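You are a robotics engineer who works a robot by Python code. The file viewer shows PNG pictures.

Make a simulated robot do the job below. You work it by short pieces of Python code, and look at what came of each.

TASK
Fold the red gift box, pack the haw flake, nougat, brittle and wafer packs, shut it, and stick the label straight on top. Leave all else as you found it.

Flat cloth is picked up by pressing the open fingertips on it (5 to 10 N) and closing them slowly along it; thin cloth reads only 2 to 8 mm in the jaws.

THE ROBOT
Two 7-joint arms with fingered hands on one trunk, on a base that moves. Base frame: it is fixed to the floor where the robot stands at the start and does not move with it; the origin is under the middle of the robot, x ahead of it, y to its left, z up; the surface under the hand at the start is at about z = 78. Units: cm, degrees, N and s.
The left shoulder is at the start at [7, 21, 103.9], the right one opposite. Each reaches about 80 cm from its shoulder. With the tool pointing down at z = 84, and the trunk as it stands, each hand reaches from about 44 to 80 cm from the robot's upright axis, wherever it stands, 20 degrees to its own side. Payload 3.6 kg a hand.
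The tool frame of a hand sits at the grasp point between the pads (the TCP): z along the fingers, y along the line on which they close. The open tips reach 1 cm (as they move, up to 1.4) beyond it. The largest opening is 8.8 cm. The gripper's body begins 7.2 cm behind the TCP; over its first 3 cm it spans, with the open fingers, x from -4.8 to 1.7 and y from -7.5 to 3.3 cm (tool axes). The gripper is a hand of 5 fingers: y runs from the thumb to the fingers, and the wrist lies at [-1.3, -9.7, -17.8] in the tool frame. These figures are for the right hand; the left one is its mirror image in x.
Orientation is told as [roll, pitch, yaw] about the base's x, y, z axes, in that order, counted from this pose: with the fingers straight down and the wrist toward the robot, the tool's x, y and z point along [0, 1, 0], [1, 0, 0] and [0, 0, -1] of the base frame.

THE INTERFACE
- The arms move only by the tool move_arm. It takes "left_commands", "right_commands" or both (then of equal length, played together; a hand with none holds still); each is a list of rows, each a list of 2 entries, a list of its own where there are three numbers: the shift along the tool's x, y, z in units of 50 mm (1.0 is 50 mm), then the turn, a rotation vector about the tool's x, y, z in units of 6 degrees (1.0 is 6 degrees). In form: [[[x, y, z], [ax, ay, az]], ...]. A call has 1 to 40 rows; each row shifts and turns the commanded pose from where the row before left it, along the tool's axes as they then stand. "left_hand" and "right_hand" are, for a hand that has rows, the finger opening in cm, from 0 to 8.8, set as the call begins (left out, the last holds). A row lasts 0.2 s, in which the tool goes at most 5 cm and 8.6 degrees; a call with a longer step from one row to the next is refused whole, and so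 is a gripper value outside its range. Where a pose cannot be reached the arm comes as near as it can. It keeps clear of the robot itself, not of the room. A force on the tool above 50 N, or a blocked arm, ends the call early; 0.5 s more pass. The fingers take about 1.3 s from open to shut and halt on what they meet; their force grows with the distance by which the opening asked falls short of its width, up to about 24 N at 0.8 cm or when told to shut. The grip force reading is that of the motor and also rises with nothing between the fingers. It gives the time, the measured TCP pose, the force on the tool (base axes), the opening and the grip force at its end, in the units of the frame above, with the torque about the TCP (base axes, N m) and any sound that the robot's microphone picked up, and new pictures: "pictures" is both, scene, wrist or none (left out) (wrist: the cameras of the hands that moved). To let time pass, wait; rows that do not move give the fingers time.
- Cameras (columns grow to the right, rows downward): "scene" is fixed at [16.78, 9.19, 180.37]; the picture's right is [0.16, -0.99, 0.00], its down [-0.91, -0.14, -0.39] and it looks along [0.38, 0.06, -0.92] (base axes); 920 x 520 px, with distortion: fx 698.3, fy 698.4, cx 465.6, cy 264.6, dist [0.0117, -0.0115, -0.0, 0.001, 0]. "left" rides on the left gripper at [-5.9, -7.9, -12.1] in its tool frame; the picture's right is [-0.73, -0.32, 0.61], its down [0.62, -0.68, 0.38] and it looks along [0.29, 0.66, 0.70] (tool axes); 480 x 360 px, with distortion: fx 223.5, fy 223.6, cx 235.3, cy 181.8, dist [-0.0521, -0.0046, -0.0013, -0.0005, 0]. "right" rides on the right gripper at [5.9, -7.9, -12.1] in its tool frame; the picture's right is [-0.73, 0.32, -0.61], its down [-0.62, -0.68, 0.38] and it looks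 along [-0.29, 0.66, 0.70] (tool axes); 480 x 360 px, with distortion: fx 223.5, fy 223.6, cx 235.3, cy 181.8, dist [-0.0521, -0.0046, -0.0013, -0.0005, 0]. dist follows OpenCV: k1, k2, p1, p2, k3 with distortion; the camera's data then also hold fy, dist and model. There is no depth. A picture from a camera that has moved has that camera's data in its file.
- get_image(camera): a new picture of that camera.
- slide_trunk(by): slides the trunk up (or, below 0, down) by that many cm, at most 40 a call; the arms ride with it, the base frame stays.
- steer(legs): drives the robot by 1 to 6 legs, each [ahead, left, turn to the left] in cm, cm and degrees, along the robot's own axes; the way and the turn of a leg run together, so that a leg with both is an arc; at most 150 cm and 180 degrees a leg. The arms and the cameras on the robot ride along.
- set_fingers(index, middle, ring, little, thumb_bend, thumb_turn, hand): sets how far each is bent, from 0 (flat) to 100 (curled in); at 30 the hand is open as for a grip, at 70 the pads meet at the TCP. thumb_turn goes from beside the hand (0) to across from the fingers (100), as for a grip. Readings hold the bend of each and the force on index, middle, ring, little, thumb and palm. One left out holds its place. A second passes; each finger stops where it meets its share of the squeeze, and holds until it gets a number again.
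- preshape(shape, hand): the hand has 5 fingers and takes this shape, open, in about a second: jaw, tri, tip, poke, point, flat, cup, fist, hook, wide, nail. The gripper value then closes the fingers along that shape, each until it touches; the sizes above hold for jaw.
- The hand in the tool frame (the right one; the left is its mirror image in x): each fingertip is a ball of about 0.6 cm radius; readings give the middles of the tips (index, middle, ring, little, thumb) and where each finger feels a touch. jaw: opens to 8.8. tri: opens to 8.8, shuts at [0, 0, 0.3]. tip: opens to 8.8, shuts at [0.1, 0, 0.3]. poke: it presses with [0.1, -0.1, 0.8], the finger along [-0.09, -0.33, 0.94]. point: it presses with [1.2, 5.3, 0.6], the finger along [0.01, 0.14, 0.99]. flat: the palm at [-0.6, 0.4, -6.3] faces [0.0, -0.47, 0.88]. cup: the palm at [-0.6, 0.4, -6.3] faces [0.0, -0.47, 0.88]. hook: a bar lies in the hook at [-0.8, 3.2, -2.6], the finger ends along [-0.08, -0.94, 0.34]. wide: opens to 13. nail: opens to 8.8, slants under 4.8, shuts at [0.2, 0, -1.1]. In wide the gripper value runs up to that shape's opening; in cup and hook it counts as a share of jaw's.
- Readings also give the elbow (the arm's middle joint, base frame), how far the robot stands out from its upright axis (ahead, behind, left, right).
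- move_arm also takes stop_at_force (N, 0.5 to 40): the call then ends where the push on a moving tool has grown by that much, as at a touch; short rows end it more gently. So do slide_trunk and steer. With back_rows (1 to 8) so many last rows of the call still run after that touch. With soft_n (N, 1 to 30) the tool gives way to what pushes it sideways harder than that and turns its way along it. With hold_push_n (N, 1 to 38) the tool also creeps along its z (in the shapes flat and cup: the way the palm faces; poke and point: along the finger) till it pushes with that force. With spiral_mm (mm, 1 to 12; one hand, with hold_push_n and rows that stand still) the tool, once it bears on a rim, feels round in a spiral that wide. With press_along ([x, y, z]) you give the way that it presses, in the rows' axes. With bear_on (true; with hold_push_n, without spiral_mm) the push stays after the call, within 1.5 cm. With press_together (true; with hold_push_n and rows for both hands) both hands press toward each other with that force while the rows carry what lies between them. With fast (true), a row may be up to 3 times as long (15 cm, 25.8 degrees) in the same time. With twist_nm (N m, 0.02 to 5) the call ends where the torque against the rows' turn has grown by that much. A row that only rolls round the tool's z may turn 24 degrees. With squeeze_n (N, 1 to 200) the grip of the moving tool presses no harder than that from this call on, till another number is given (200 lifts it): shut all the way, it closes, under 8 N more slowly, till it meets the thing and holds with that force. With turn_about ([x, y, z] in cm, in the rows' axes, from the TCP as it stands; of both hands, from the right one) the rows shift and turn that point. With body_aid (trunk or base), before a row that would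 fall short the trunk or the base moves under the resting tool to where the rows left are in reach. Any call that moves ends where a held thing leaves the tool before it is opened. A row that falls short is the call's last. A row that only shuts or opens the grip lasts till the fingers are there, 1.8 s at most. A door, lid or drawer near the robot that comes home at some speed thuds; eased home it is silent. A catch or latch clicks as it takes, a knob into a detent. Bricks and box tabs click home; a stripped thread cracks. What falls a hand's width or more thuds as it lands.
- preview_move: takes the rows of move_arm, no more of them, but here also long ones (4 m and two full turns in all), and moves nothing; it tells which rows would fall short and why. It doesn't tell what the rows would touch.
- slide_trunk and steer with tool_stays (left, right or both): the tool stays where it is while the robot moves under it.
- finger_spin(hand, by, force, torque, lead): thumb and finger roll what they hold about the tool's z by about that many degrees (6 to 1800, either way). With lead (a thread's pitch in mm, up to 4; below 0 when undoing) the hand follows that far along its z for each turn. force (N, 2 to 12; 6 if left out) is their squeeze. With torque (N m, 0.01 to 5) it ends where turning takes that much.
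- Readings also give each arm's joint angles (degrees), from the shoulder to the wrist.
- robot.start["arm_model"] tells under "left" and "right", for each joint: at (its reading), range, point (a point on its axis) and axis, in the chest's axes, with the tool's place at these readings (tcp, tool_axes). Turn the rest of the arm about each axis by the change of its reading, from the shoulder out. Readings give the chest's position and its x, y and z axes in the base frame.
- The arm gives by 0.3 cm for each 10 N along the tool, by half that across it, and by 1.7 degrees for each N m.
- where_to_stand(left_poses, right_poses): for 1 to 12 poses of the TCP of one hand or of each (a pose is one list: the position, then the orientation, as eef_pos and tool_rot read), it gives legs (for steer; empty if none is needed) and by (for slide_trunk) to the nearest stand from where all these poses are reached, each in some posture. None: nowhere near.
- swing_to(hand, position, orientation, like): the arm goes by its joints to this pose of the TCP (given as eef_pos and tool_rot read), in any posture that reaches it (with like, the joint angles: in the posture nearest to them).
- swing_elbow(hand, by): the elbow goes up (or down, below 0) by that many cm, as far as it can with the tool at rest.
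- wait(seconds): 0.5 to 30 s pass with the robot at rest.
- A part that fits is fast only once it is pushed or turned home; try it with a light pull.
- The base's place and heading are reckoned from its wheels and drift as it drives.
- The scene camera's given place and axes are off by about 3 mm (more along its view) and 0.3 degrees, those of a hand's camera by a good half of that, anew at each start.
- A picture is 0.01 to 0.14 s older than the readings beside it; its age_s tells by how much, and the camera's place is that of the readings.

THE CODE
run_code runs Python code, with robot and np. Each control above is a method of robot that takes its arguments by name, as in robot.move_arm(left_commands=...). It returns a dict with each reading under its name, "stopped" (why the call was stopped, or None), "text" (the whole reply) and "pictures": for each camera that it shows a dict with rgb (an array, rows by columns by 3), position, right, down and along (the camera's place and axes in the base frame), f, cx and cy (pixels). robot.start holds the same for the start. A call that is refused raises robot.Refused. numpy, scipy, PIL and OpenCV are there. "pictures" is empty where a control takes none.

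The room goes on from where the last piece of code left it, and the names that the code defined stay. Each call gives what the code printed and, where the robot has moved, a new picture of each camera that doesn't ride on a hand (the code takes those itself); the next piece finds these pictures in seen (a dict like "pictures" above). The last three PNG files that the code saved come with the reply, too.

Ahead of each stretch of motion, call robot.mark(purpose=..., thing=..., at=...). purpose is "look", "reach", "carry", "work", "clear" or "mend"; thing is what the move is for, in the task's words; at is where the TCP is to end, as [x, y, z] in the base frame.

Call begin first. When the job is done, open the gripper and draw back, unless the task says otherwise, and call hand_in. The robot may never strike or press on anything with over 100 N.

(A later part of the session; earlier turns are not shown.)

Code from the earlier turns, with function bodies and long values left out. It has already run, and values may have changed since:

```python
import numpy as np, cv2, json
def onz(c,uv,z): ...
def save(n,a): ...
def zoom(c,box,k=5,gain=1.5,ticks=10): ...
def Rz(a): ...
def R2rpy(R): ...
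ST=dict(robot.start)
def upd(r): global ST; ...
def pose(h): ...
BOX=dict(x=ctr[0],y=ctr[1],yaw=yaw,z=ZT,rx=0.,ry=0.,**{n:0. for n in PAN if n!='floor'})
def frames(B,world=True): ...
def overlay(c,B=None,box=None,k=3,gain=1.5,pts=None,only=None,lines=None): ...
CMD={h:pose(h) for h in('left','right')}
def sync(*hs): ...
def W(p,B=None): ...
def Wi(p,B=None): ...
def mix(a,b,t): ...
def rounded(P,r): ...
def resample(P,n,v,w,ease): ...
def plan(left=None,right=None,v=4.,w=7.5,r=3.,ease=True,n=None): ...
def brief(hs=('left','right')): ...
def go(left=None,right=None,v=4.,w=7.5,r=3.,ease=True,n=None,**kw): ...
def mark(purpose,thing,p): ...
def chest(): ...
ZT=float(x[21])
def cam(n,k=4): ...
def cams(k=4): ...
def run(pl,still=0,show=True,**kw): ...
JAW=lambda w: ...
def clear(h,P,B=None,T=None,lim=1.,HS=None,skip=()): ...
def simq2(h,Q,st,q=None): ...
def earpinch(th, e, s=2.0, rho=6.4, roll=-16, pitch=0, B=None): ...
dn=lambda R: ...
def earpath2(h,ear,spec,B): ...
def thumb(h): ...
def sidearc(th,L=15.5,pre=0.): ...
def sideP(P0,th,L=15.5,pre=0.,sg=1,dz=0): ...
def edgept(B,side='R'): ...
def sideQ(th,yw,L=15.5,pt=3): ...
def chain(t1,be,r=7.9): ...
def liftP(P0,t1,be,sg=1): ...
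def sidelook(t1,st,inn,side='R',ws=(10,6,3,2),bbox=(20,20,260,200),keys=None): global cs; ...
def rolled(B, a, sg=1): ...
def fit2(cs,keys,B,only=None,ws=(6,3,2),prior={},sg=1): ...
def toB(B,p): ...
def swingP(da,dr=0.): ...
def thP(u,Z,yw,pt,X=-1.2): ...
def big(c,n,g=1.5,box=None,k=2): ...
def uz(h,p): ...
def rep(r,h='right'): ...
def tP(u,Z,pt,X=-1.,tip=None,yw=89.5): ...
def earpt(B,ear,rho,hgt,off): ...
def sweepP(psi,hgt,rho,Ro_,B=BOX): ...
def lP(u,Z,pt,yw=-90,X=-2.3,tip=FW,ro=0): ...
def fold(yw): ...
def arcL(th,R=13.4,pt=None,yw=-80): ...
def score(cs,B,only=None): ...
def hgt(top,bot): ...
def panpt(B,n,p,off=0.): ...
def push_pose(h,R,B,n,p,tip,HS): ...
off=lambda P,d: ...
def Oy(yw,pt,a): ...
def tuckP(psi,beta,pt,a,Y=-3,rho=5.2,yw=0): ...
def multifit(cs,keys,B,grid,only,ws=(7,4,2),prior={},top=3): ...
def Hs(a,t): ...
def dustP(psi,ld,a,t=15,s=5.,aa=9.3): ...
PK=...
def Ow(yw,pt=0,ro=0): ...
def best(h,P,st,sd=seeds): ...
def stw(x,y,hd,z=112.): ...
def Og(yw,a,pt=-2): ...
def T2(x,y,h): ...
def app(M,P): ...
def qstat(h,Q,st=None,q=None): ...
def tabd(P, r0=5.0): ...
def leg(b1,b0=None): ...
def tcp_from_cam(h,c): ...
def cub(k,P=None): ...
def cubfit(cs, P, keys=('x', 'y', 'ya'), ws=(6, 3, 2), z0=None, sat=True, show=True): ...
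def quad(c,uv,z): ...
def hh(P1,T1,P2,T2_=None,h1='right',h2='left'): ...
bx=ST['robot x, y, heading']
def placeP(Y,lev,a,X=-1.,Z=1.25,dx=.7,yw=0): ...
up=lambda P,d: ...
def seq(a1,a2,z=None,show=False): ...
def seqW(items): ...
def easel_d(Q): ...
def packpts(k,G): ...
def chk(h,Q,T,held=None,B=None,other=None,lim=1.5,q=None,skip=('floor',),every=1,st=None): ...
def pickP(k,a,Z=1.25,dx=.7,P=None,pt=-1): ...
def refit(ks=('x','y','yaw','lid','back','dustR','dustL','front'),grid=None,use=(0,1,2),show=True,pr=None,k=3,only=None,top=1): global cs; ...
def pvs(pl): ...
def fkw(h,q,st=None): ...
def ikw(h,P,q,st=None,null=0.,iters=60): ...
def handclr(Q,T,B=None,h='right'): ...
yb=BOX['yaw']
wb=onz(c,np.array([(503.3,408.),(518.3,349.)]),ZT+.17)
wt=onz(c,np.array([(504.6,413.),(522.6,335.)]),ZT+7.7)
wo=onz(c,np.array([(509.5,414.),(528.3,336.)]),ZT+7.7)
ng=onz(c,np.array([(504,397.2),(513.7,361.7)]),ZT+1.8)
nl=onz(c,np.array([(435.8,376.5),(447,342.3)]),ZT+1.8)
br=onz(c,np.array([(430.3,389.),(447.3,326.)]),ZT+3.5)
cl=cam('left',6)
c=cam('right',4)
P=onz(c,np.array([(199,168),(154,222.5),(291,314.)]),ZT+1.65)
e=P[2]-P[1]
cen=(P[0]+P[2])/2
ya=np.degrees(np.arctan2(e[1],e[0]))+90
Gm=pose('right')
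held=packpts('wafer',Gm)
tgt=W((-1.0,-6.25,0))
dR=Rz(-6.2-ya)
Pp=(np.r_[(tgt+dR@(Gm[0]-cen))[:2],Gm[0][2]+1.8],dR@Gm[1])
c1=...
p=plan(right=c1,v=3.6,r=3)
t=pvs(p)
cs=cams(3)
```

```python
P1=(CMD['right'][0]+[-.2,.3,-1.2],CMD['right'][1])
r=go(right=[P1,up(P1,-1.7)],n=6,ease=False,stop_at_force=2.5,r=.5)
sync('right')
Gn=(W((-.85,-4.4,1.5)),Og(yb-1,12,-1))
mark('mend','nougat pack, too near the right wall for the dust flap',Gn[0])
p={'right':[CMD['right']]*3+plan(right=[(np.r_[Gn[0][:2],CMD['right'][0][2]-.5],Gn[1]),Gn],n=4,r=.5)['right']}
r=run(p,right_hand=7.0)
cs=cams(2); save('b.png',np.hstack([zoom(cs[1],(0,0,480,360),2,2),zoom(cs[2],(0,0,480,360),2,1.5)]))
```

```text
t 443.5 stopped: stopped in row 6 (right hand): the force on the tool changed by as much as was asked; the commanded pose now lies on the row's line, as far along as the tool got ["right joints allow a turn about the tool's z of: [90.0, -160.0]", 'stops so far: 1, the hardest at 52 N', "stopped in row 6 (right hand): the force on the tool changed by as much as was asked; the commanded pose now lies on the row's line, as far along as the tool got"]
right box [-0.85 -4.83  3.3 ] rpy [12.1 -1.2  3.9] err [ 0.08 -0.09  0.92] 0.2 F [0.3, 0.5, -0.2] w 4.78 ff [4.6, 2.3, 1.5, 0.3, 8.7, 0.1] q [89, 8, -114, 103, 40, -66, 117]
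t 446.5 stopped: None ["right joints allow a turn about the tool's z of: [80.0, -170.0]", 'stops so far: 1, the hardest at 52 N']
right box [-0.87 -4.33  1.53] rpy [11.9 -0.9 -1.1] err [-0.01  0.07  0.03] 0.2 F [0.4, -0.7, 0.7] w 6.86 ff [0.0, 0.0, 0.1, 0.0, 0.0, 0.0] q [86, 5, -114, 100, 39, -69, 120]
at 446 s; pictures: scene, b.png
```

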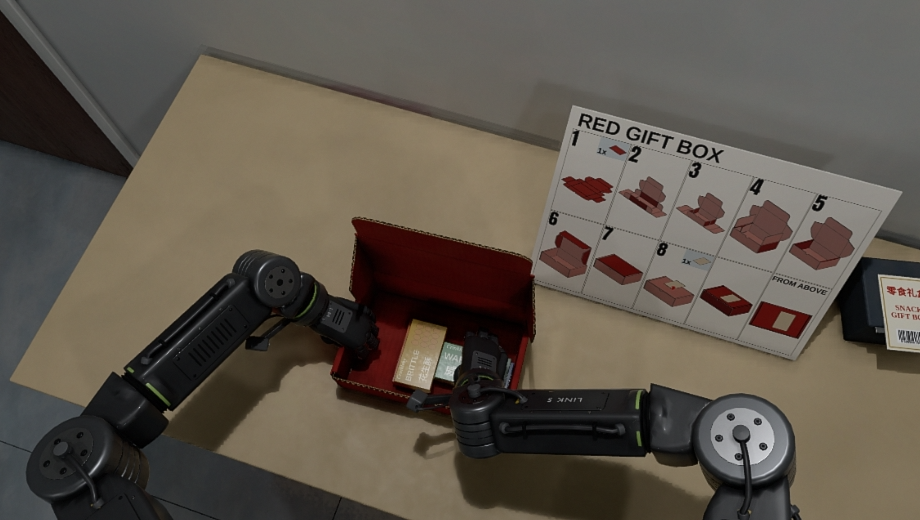

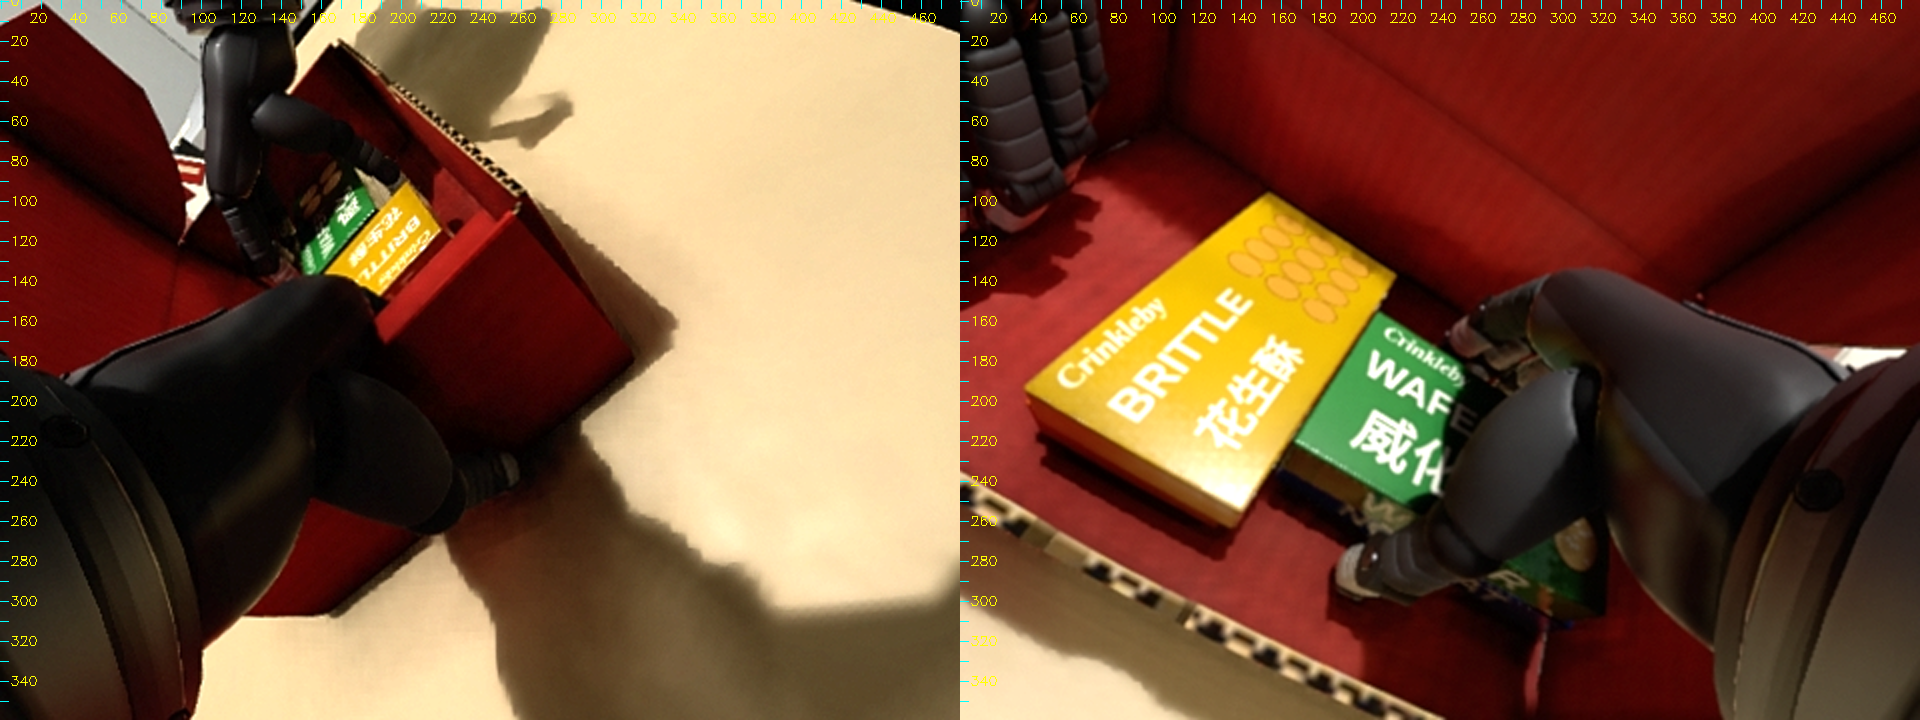

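```python
r=run({'right':[CMD['right']]},still=1,right_hand=0,squeeze_n=9); print(ST['right_touch'])
Gs=(W((-.75,-2.75,1.55)),Og(yb+1.5,12,-1))
r=go(right=[Gs],n=5)
mark('clear','nougat pack',Gs[0])
r=run({'right':[CMD['right']]},right_hand=6.8)
cs=cams(3); save('a.png',zoom(cs[0],(380,300,540,430),7,1.5)); save('b.png',np.hstack([zoom(cs[1],(0,0,480,360),2,2),zoom(cs[2],(0,0,480,360),2,1.5)])); brief(('left',))
```

```text
t 447.9 stopped: None ["right joints allow a turn about the tool's z of: [80.0, -170.0]", 'stops so far: 1, the hardest at 52 N']
right box [-0.88 -4.33  1.54] rpy [11.9 -0.9 -1. ] err [-0.02  0.07  0.04] 0.1 F [0.3, 0.2, 0.0] w 5.15 ff [4.0, 1.6, 1.2, 1.2, 8.2, 0.0] q [86, 5, -114, 100, 39, -69, 120]
[[0.53, 2.8, 0.33], [-0.94, 2.72, 0.32], [-2.29, 2.62, 0.07], [-3.63, 2.47, -1.11], [0.02, -2.85, 0.33]]
t 450.3 stopped: None ["right joints allow a turn about the tool's z of: [80.0, -160.0]", 'stops so far: 1, the hardest at 52 N']
right box [-1.01 -2.62  1.55] rpy [11.7 -0.8  1.2] err [-0.24  0.15 -0.  ] 0.5 F [0.7, 0.7, 0.3] w 5.1 ff [4.3, 2.3, 1.1, 1.6, 9.1, 0.0] q [87, 3, -114, 97, 40, -67, 119]
t 451.5 stopped: None ["right joints allow a turn about the tool's z of: [80.0, -160.0]", 'stops so far: 1, the hardest at 52 N']
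right box [-0.97 -2.65  1.58] rpy [11.8 -0.8  1.2] err [-0.21  0.12  0.03] 0.4 F [0.5, -0.3, -0.3] w 6.74 ff [0.0, 0.0, 0.0, 0.0, 0.1, 0.1] q [87, 3, -114, 97, 40, -67, 119]
left box [-1.81 12.54  0.99] rpy [ -0.3   0.  -94. ] err [-0.17 -0.07 -0.08] 0.6 F [0.7, -0.1, -0.3] w 0.81 ff [14.4, 5.9, 0.4, 0.1, 21.1, 0.3] q [54, 59, -65, 87, 109, -72, -79]
at 452 s; pictures: scene, a.png, b.png
```

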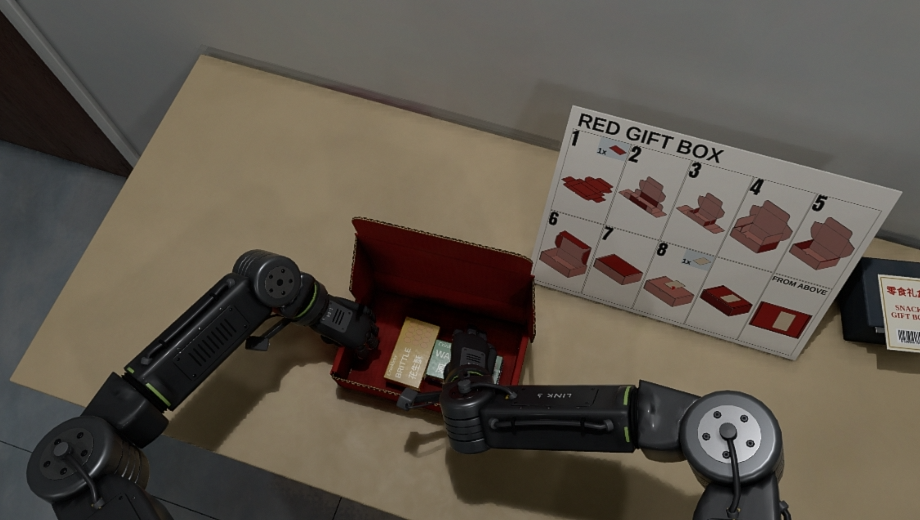

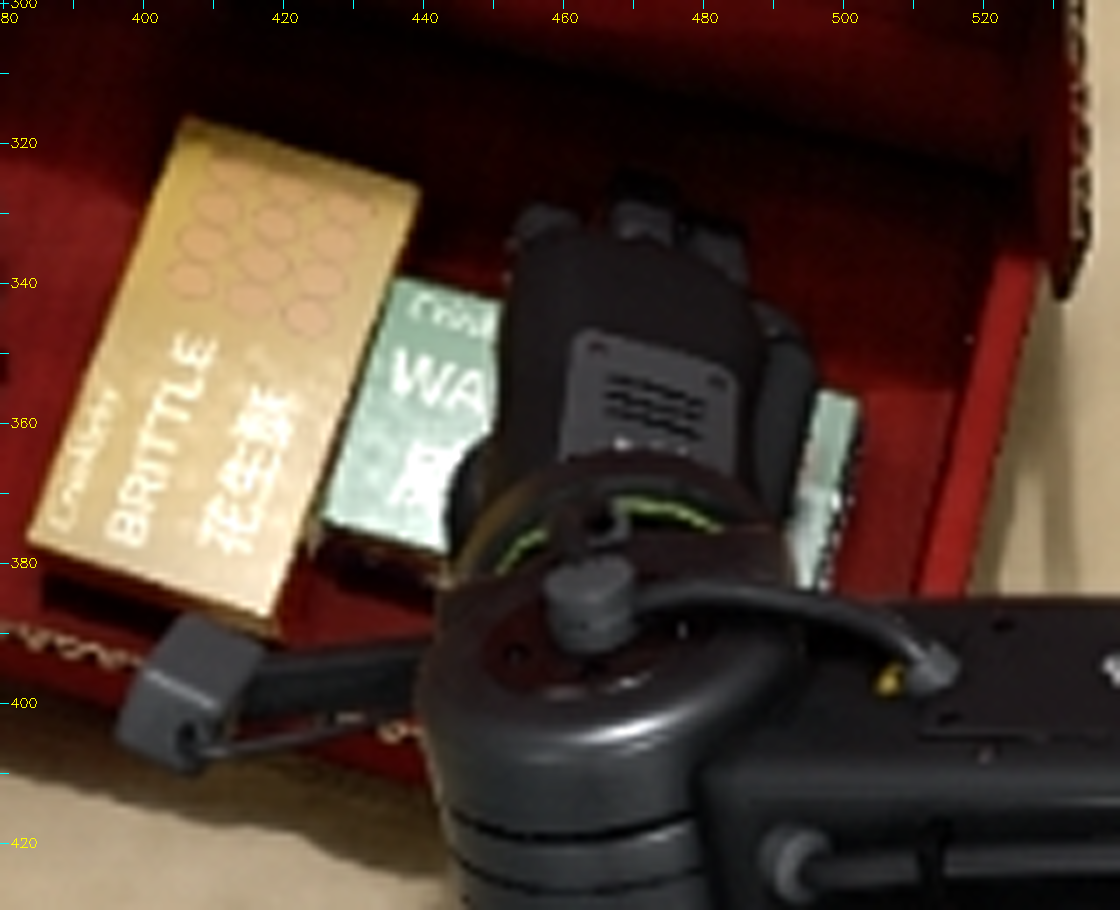

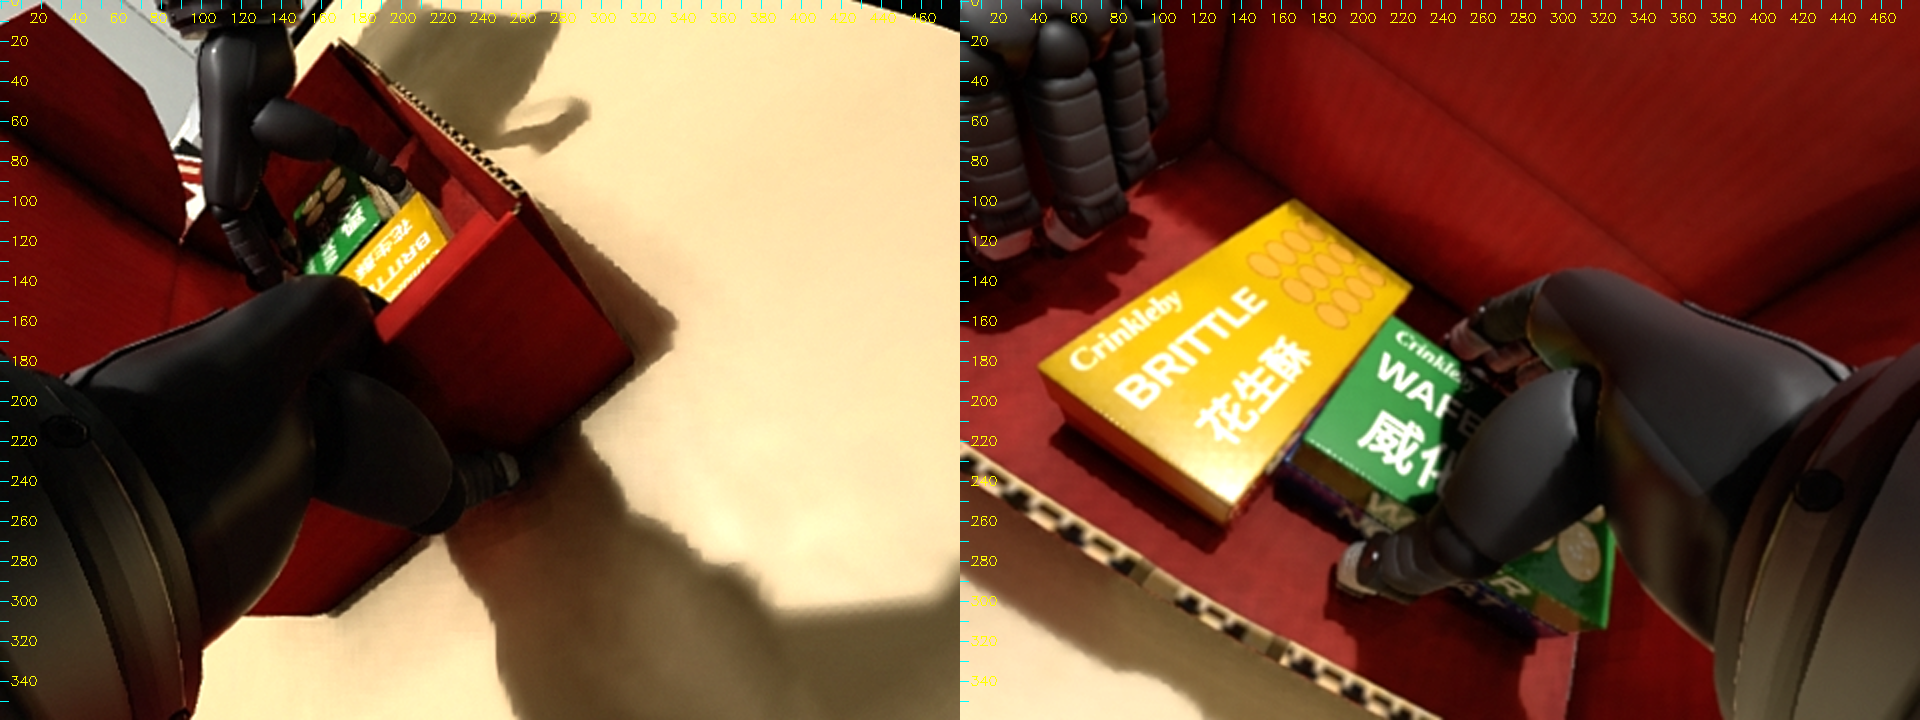

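```python
Bn=refit(grid={'yaw':[-5.2,-4.5],'y':[17.0,17.3]},top=3,use=(0,1),show=False)
def tuckQ(psi,lid,pt,a,Y=-3,rho=5.2,yw=0):
    b={**BOX,'tuck':psi,'lid':lid}; R,t=frames(b)['tuck']; Rr=Oy(yw,pt,a)
    return (R@np.array([31.2+rho,Y,.085])+t-Rr@[0,0,.3],Rr),b
path=[(0,6.3,-30),(20,4,-38),(45,1,-48),(75,-3,-60),(110,-6,-72)]
sh=lambda st:st[0]+st[1]@[6.84,-21.2,0]
for z in(112.4,118,124):
  for a in(15,25,35):
    st=stw(*bx,z); Q=[tuckQ(p,l,pt,a,-4)[0] for p,l,pt in path]
    m0,q0_,J=best('right',Q[0],st,sd=[ST['right_joint angles'],[100,10,-110,110,40,-50,120],[60,10,-70,110,20,-50,110]])
    o=simq2('right',Q,st,q0_); print(z,a,[(round(x[2]),round(x[1],1)) for x in o],np.round(o[0][0]).astype(int),np.round(o[-1][0]).astype(int),'elb',o[-1][3][3].round(0),'left',round(best('left',pose('left'),st)[0]))
for p,l,pt in path:
    P,b=tuckQ(p,l,pt,25,-4); print(p,Wi(P[0]).round(1),clear('right',P,b,JAW(.1),1.5))
```

```text
102 {'x': 43.57, 'y': 17.23, 'yaw': -5.7, 'lid': 6.93, 'back': 88.67, 'dustR': 74.61, 'dustL': 96.33, 'front': 88.04}
102 {'x': 43.58, 'y': 17.23, 'yaw': -5.71, 'lid': 6.95, 'back': 88.67, 'dustR': 74.6, 'dustL': 96.31, 'front': 87.93}
102 {'x': 43.58, 'y': 17.23, 'yaw': -5.69, 'lid': 6.88, 'back': 88.71, 'dustR': 74.62, 'dustL': 96.34, 'front': 88.02}
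112.4 15 [(14, np.float64(0.0)), (10, np.float64(0.0)), (3, np.float64(0.0)), (0, np.float64(3.5)), (0, np.float64(11.1))] [ 125    4 -117  106   44  -67  127] [ 125  -23 -147  108   25  -81  171] elb [ 25.  -4. 126.] left 17
112.4 25 [(15, np.float64(0.0)), (10, np.float64(0.0)), (2, np.float64(0.0)), (22, np.float64(0.0)), (31, np.float64(0.0))] [ 115   13 -109  110   32  -66  126] [ 31   8 -60 107 -64 -47  85] elb [ 17. -19.  87.] left 17
112.4 35 [(17, np.float64(0.0)), (12, np.float64(0.0)), (17, np.float64(0.0)), (29, np.float64(0.0)), (35, np.float64(0.0))] [ 98  21 -95 112  20 -64 119] [ 31  12 -58 107 -64 -36  95] elb [ 17. -21.  87.] left 17
118 15 [(11, np.float64(0.0)), (6, np.float64(0.0)), (0, np.float64(0.1)), (0, np.float64(6.4)), (22, np.float64(0.0))] [ 118    2 -120  107   36  -70  132] [ 31   6 -68  98 -73 -59  91] elb [ 17. -18.  92.] left 22
118 25 [(12, np.float64(0.0)), (6, np.float64(0.0)), (17, np.float64(0.0)), (30, np.float64(0.0)), (31, np.float64(0.0))] [ 106   12 -111  110   23  -69  129] [ 25   8 -60 100 -78 -43  98] elb [ 14. -19.  91.] left 22
118 35 [(16, np.float64(0.0)), (14, np.float64(0.0)), (24, np.float64(0.0)), (34, np.float64(0.0)), (35, np.float64(0.0))] [ 82  21 -90 112  10 -65 113] [ 26  12 -58 100 -81 -33 110] elb [ 14. -21.  91.] left 22
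124 15 [(9, np.float64(0.0)), (3, np.float64(0.0)), (0, np.float64(1.4)), (18, np.float64(0.0)), (27, np.float64(0.0))] [ 110    1 -123  105   28  -72  136] [ 23   4 -64  88 -88 -54 103] elb [ 13. -16.  96.] left 24
124 25 [(10, np.float64(0.0)), (16, np.float64(0.0)), (26, np.float64(0.0)), (30, np.float64(0.0)), (31, np.float64(0.0))] [  94   13 -110  108   12  -71  128] [ 23   8 -63  90 -90 -45 113] elb [ 13. -19.  96.] left 24
124 35 [(20, np.float64(0.0)), (26, np.float64(0.0)), (34, np.float64(0.0)), (32, np.float64(0.0)), (36, np.float64(0.0))] [ 39  10 -54 109  -5 -61  73] [ 27  13 -65  90 -94 -40 128] elb [ 15. -21.  97.] left 24
0 [ 6.  -4.1 28.5] [(-0.18, 'index', 'tuck'), (-0.07, 'thumb', 'tuck'), (-0.06, 'little', 'tuck'), (0.06, 'middle', 'tuck'), (0.2, 'ring', 'tuck')]
20 [ 5.  -4.1 28.1] [(-0.11, 'index', 'tuck'), (-0.04, 'little', 'tuck'), (-0.04, 'thumb', 'tuck'), (0.04, 'middle', 'tuck'), (0.12, 'ring', 'tuck')]
45 [ 4.2 -4.1 27. ] [(-0.05, 'index', 'tuck'), (-0.04, 'thumb', 'tuck'), (-0.03, 'little', 'tuck'), (-0.02, 'middle', 'tuck'), (-0.0, 'ring', 'tuck')]
75 [ 4.  -4.1 24.9] [(-0.19, 'ring', 'tuck'), (-0.12, 'middle', 'tuck'), (-0.08, 'thumb', 'tuck'), (-0.06, 'little', 'tuck'), (-0.01, 'index', 'tuck')]
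110 [ 4.7 -4.1 22. ] [(-0.49, 'ring', 'tuck'), (-0.42, 'thumb', 'tuck'), (-0.33, 'middle', 'tuck'), (-0.17, 'little', 'tuck'), (-0.02, 'index', 'tuck')]
at 452 s; pictures: none, as the robot has not moved
```

```python
BOX.update(x=43.57,y=17.22,yaw=-5.6,lid=6.6,back=89,dustR=75,dustL=96.3,front=88); yb=BOX['yaw']
def bstate(th,psi,dR=None): return {**BOX,'lid':180-BOX['back']-th,'tuck':psi,'dustR':dR or BOX['dustR']}
def tuckpt(b,rho,Y,n):   # n: distance out from the outer face
    R,t=frames(b)['tuck']; return R@np.array([31.2+rho,Y,-n])+t
def lidpt(b,sig,Y,n):
    R,t=frames(b)['lid']; return R@np.array([31.2-sig,Y,-n])+t
def JL(w): return JAW(w)*[-1,1,1]
def cageL(th,psi,pt,a=0,w=5.,rho=4.7,Y=0,yw=0):
    b=bstate(th,psi,89); R=Oy(yw,pt,a); return (tuckpt(b,rho,Y,.66)-R@JL(w)[4],R),b
cp=[(84,55,-15),(72,63,-15),(60,72,-15),(45,82,-20),(35,93,-30),(26,105,-41),(21,104,-44)]
for th,psi,pt in cp:
    P,b=cageL(th,psi,pt); print(th,psi,Wi(P[0]).round(1),'tip',Wi(tuckpt(b,6.95,0,0)).round(2),clear('left',P,b,JAW(5),1.0))
for z in(112.4,118,124,130):
  for a in(0,-15,-30):
    st=stw(*bx,z); Q=[cageL(*c_,a=a)[0] for c_ in cp]
    print(z,a,[round(best('left',P,st)[0]) for P in Q[::2]],end=' | ')
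  G2=(W((4.8,-11.8,5.5)),Hs(110,35)); print('right',round(best('right',G2,st)[0]),round(best('right',up(G2,10),st)[0]))
```

```text
84 55 [ 5.8 -0.  27. ] tip [ 0.56 -0.   26.54] [(-0.0, 'thumb', 'tuck')]
72 63 [ 1.9  0.  24.9] tip [-3.46 -0.   23.59] [(-0.0, 'thumb', 'tuck')]
60 72 [-1.4  0.  21.8] tip [-6.41 -0.   19.73] [(-0.0, 'thumb', 'tuck')]
45 82 [-4.1 -0.  17.6] tip [-8.44 -0.   14.49] [(-0.0, 'thumb', 'tuck'), (0.39, 'index', 'lid'), (0.39, 'middle', 'lid'), (0.51, 'ring', 'lid'), (0.92, 'ring', 'tuck')]
35 93 [-5.1 -0.  14.7] tip [-8.34 -0.   10.66] [(0.0, 'thumb', 'tuck'), (0.2, 'index', 'lid'), (0.2, 'middle', 'lid'), (0.33, 'ring', 'lid'), (0.88, 'little', 'lid')]
26 105 [-5.2 -0.  12.1] tip [-7.25 -0.    7.59] [(0.0, 'thumb', 'tuck'), (0.3, 'index', 'lid'), (0.3, 'middle', 'lid'), (0.41, 'ring', 'lid'), (0.92, 'little', 'lid')]
21 104 [-5.6 -0.  10.9] tip [-7.31 -0.    6.25] [(0.0, 'thumb', 'tuck'), (0.2, 'index', 'lid'), (0.2, 'middle', 'lid'), (0.32, 'ring', 'lid'), (0.87, 'little', 'lid'), (0.94, 'thumb', 'front')]
112.4 0 [16, 6, -5, 1] | 112.4 -15 [23, 6, -3, 3] | 112.4 -30 [25, 9, 2, 8] | right 53 44
118 0 [16, 7, 1, 10] | 118 -15 [22, 7, 3, 12] | 118 -30 [25, 10, 8, 18] | right 52 49
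124 0 [16, 9, 10, 21] | 124 -15 [23, 10, 12, 23] | 124 -30 [26, 14, 17, 29] | right 44 54
130 0 [16, 10, 20, 34] | 130 -15 [26, 16, 22, 36] | 130 -30 [30, 21, 28, 42] | right 42 50
at 452 s; pictures: none, as the robot has not moved
```

```python
for dz in(10,13,16):
    c,Rc=chest(); q=ST['left_joint angles']
    for d in np.linspace(0,dz,8): q,e,m,J=ikw('left',pose('left'),q,(c+[0,0,d],Rc),null=0.05,iters=30)
    st=(c+[0,0,dz],Rc)
    Q=[tuckQ(p,l,pt,32,-4)[0] for p,l,pt in path]; P0=up(pose('right'),dz)
    wp=[(W((-3,-3.5,21)),mix(P0,Q[0],.5)[1]),(W((-1,-4,30)),Q[0][1])]+Q
    QQ=resample(rounded([P0]+wp,3),30,4,7.5,False); o=simq2('right',QQ,st)
    print(dz,'left',np.round(q).astype(int),round(m),round(e,2),'right',[round(x[2]) for x in o[::3]],np.round(o[-1][0]).astype(int))
print([clear('right',up(pose('right'),d),BOX,None,2.)[:1] for d in(3,6,9,13)])
```

```text
10 left [ 55  53 -82  73 116 -61 -93] 20 0.0 right [14, 11, 8, 6, 7, 12, 22, 31, 33, 32] [ 24  12 -61  96 -89 -38 116]
13 left [ 51  49 -79  67 115 -61 -97] 20 0.0 right [14, 11, 7, 5, 6, 16, 27, 32, 33, 33] [ 27  13 -67  90 -92 -43 124]
16 left [  48   45  -77   60  115  -61 -101] 20 0.0 right [14, 10, 6, 3, 18, 24, 31, 33, 32, 34] [ 30  13 -73  84 -94 -49 131]
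[[], [], [], []]
at 452 s; pictures: none, as the robot has not moved
```

```python
mark('clear','wafer pack',up(pose('right'),13)[0])
r=upd(robot.slide_trunk(by=13,tool_stays='left')); print([l for l in r['text'].split('\n') if not l.startswith(('left_','right_'))])
sync('right'); brief()
Bn=refit(grid={'yaw':[-5.6],'y':[17.0,17.3]},top=2)
```

```text
['time: 454.0', 'trunk travel left (down, up): [-78.3, 15.7]', 'robot x, y, heading: [-5.81, 5.22, -3.0]', 'stands out: [54.0, 26.7, 49.4, 27.4]', 'chest position: [-5.63, 5.66, 124.68]', 'chest axes: [[0.9983, -0.0581, -0.0029], [0.0581, 0.9983, -0.0012], [0.003, 0.001, 1.0]]', 'stops so far: 1, the hardest at 52 N']
left box [-1.89 12.48  0.96] rpy [ -0.4   0.2 -93.7] err [-0.19 -0.1  -0.11] 0.8 F [1.5, -1.0, 2.6] w 0.77 ff [14.7, 5.0, 1.8, 0.2, 20.8, 0.6] q [44, 48, -68, 68, 108, -65, -95]
right box [-0.81 -2.74 14.5 ] rpy [11.8 -0.8  1.6] err [0. 0. 0.] 0.0 F [-0.6, -0.7, 0.1] w 6.74 ff [0.0, 0.0, 0.0, 0.0, 0.0, 0.1] q [87, 3, -114, 97, 40, -67, 118]
118 {'x': 43.7, 'y': 17.28, 'yaw': -6.4, 'lid': 8.21, 'back': 87.7, 'dustR': 73.56, 'dustL': 97.65, 'front': 87.57}
117 {'x': 43.7, 'y': 17.28, 'yaw': -6.39, 'lid': 8.2, 'back': 87.71, 'dustR': 73.58, 'dustL': 97.75, 'front': 87.59}
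at 454 s; pictures: scene, a.png, b.png
```

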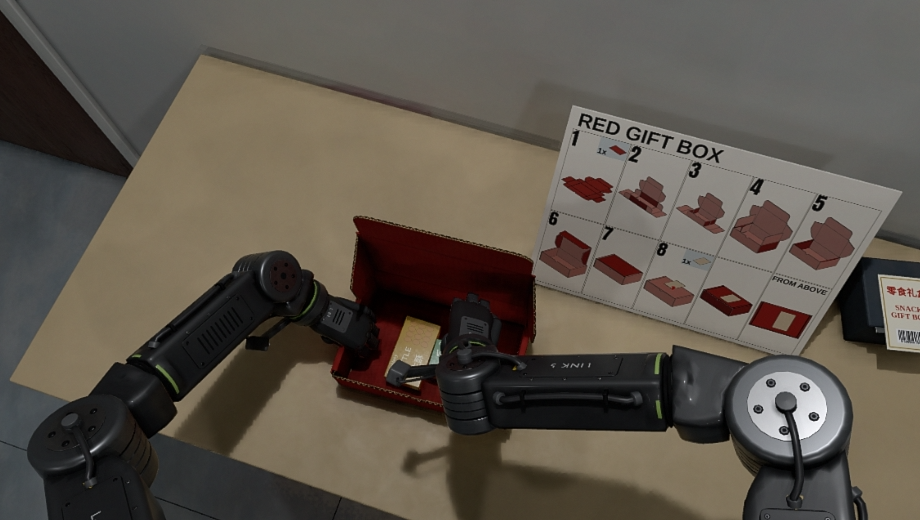

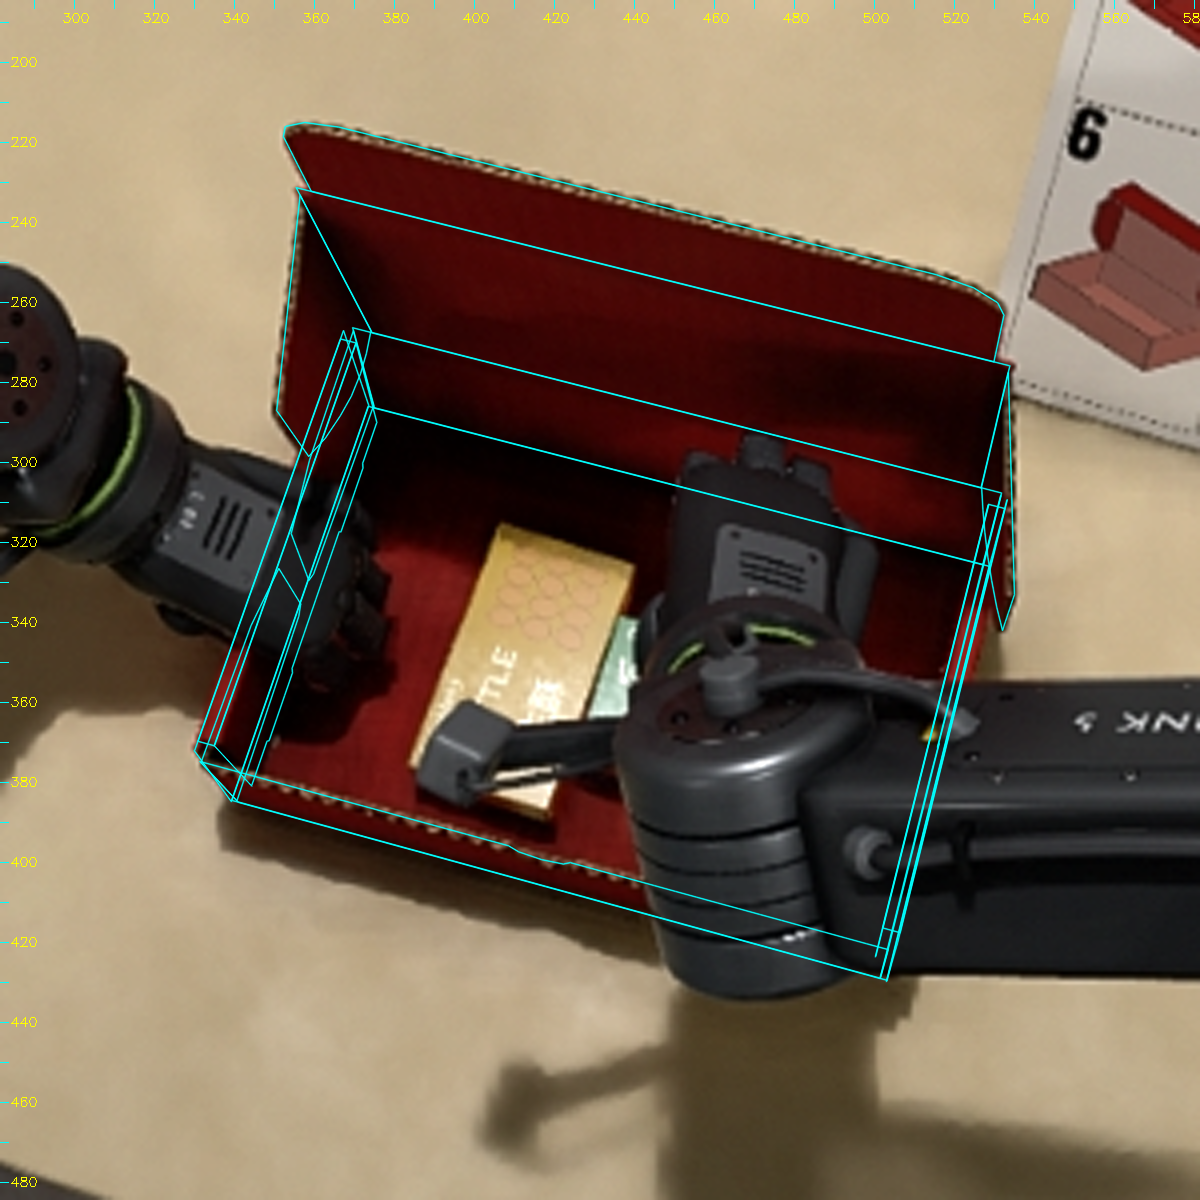

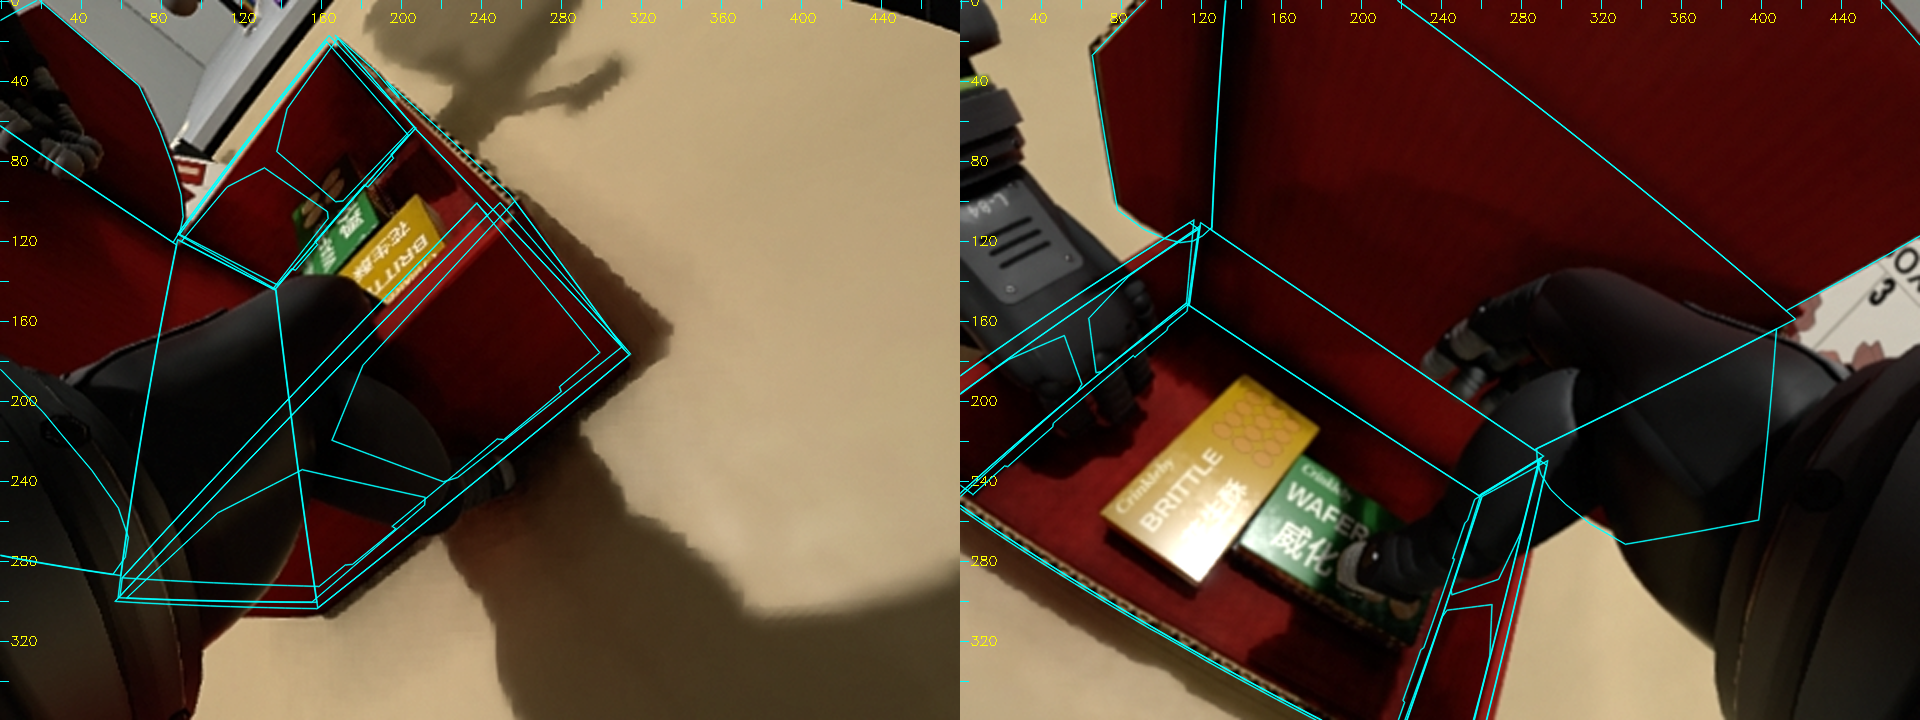

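```python
BOX.update(x=43.62,y=17.25,yaw=-6.0,lid=7.2,back=88.6,dustR=74.5,dustL=96.8,front=87.7); yb=BOX['yaw']
path=[(0,7.2,-30),(20,5,-38),(45,2,-48),(75,-2,-60),(110,-5,-72)]
P0=CMD['right']
for a in(25,32,40):
  for f in(.5,.8):
    Q=[tuckQ(p,l,pt,a,-4)[0] for p,l,pt in path]
    wp=[(W((-2.5,-3.5,23)),mix(P0,Q[0],f)[1]),(W((-.5,-5.5,33)),Q[0][1]),(W((4.8,-5,32.8)),Q[0][1]),Q[0]]
    p=plan(right=wp,v=3.5,r=2.5); pf=plan(right=wp+Q[1:],v=3.5,r=.5)
    print(a,f,len(p['right']),qstat('right',pf['right']),handclr(p['right'],JAW(4.5)),pvs(pf)[:120])
```

```text
25 0.5 10 {'minm': 4, 'maxe': np.float64(0.0), 'maxdq': 53, 'end': [24, 9, -64, 90, -91, -47, 114], 'elbz': 96} (1.5, 9, 'little', 'tuck') every row is in reach
25 0.8 11 {'minm': 3, 'maxe': np.float64(0.0), 'maxdq': 49, 'end': [24, 9, -64, 90, -91, -47, 114], 'elbz': 96} (1.5, 10, 'little', 'tuck') every row is in reach
32 0.5 10 {'minm': 5, 'maxe': np.float64(0.0), 'maxdq': 25, 'end': [27, 12, -66, 90, -93, -44, 124], 'elbz': 97} (1.5, 9, 'little', 'tuck') every row is in reach
32 0.8 11 {'minm': 3, 'maxe': np.float64(0.0), 'maxdq': 25, 'end': [27, 12, -66, 90, -93, -44, 124], 'elbz': 97} (1.5, 10, 'little', 'tuck') every row is in reach
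40 0.5 11 {'minm': 8, 'maxe': np.float64(0.0), 'maxdq': 28, 'end': [34, 17, -75, 89, -93, -45, 137], 'elbz': 96} (1.3, 10, 'little', 'tuck') every row is in reach
40 0.8 12 {'minm': 8, 'maxe': np.float64(0.0), 'maxdq': 42, 'end': [34, 17, -75, 89, -93, -45, 137], 'elbz': 95} (1.3, 11, 'little', 'tuck') every row is in reach
at 454 s; pictures: scene
```

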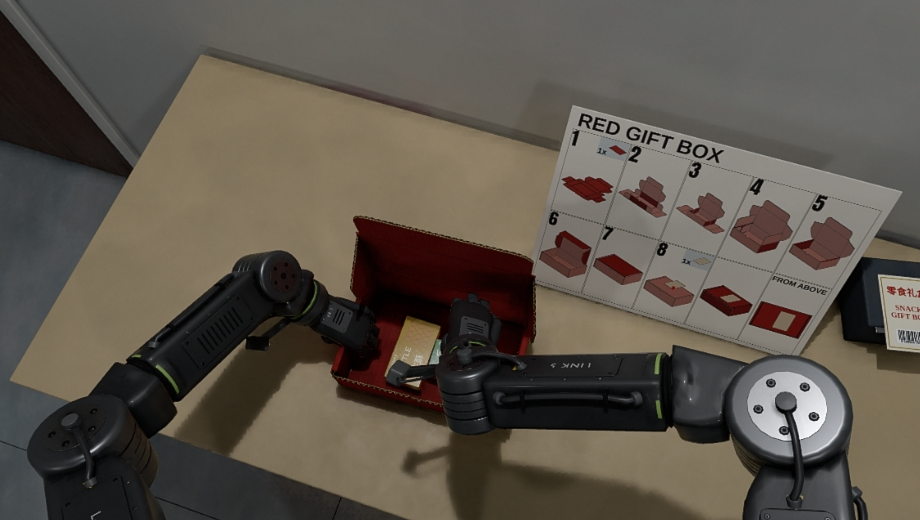

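```python
RHO=4.9; A_t=32
Q=[tuckQ(p,l,pt,A_t,-4,RHO)[0] for p,l,pt in path]
wp=[(W((-2.5,-3.5,23)),mix(P0,Q[0],.5)[1]),(W((-.5,-5.5,33)),Q[0][1]),(W((4.8,-5,32.8)),Q[0][1]),Q[0]]
p=plan(right=wp,v=3.2,r=2.5); assert pvs(p).startswith('every')
mark('reach','tuck flap of the gift box',Q[0][0])
r=run(p,right_hand=4.2); print(ST['right_elbow'])
Bn=refit(ks=('x','y','yaw','lid','tuck'),grid={'yaw':[yb]},pr={'x':.3,'y':.3,'yaw':1,'tuck':1},top=1)
print('TCP off the flap plane',[round(float((frames(Bn)['tuck'][0].T@(pose('right')[0]+pose('right')[1]@[0,0,.3]-frames(Bn)['tuck'][1]))[i]),2) for i in range(3)])
```

```text
t 456.6 stopped: None ["right joints allow a turn about the tool's z of: [60.0, -350.0]", 'stops so far: 1, the hardest at 52 N']
right box [ 6.09 -4.22 28.29] rpy [ 31.8 -30.3   0.1] err [ 0.01 -0.06  0.09] 0.3 F [-0.2, -0.1, -0.6] w 4.17 ff [0.1, 0.0, 0.0, 0.1, 0.0, 0.1] q [92, 16, -113, 110, 4, -66, 135]
[29.87, -23.4, 125.16]
112 {'x': 43.87, 'y': 17.49, 'yaw': -6.85, 'lid': 7.71, 'tuck': -0.45}
TCP off the flap plane [36.2, -4.23, 0.08]
at 457 s; pictures: scene, a.png, b.png
```

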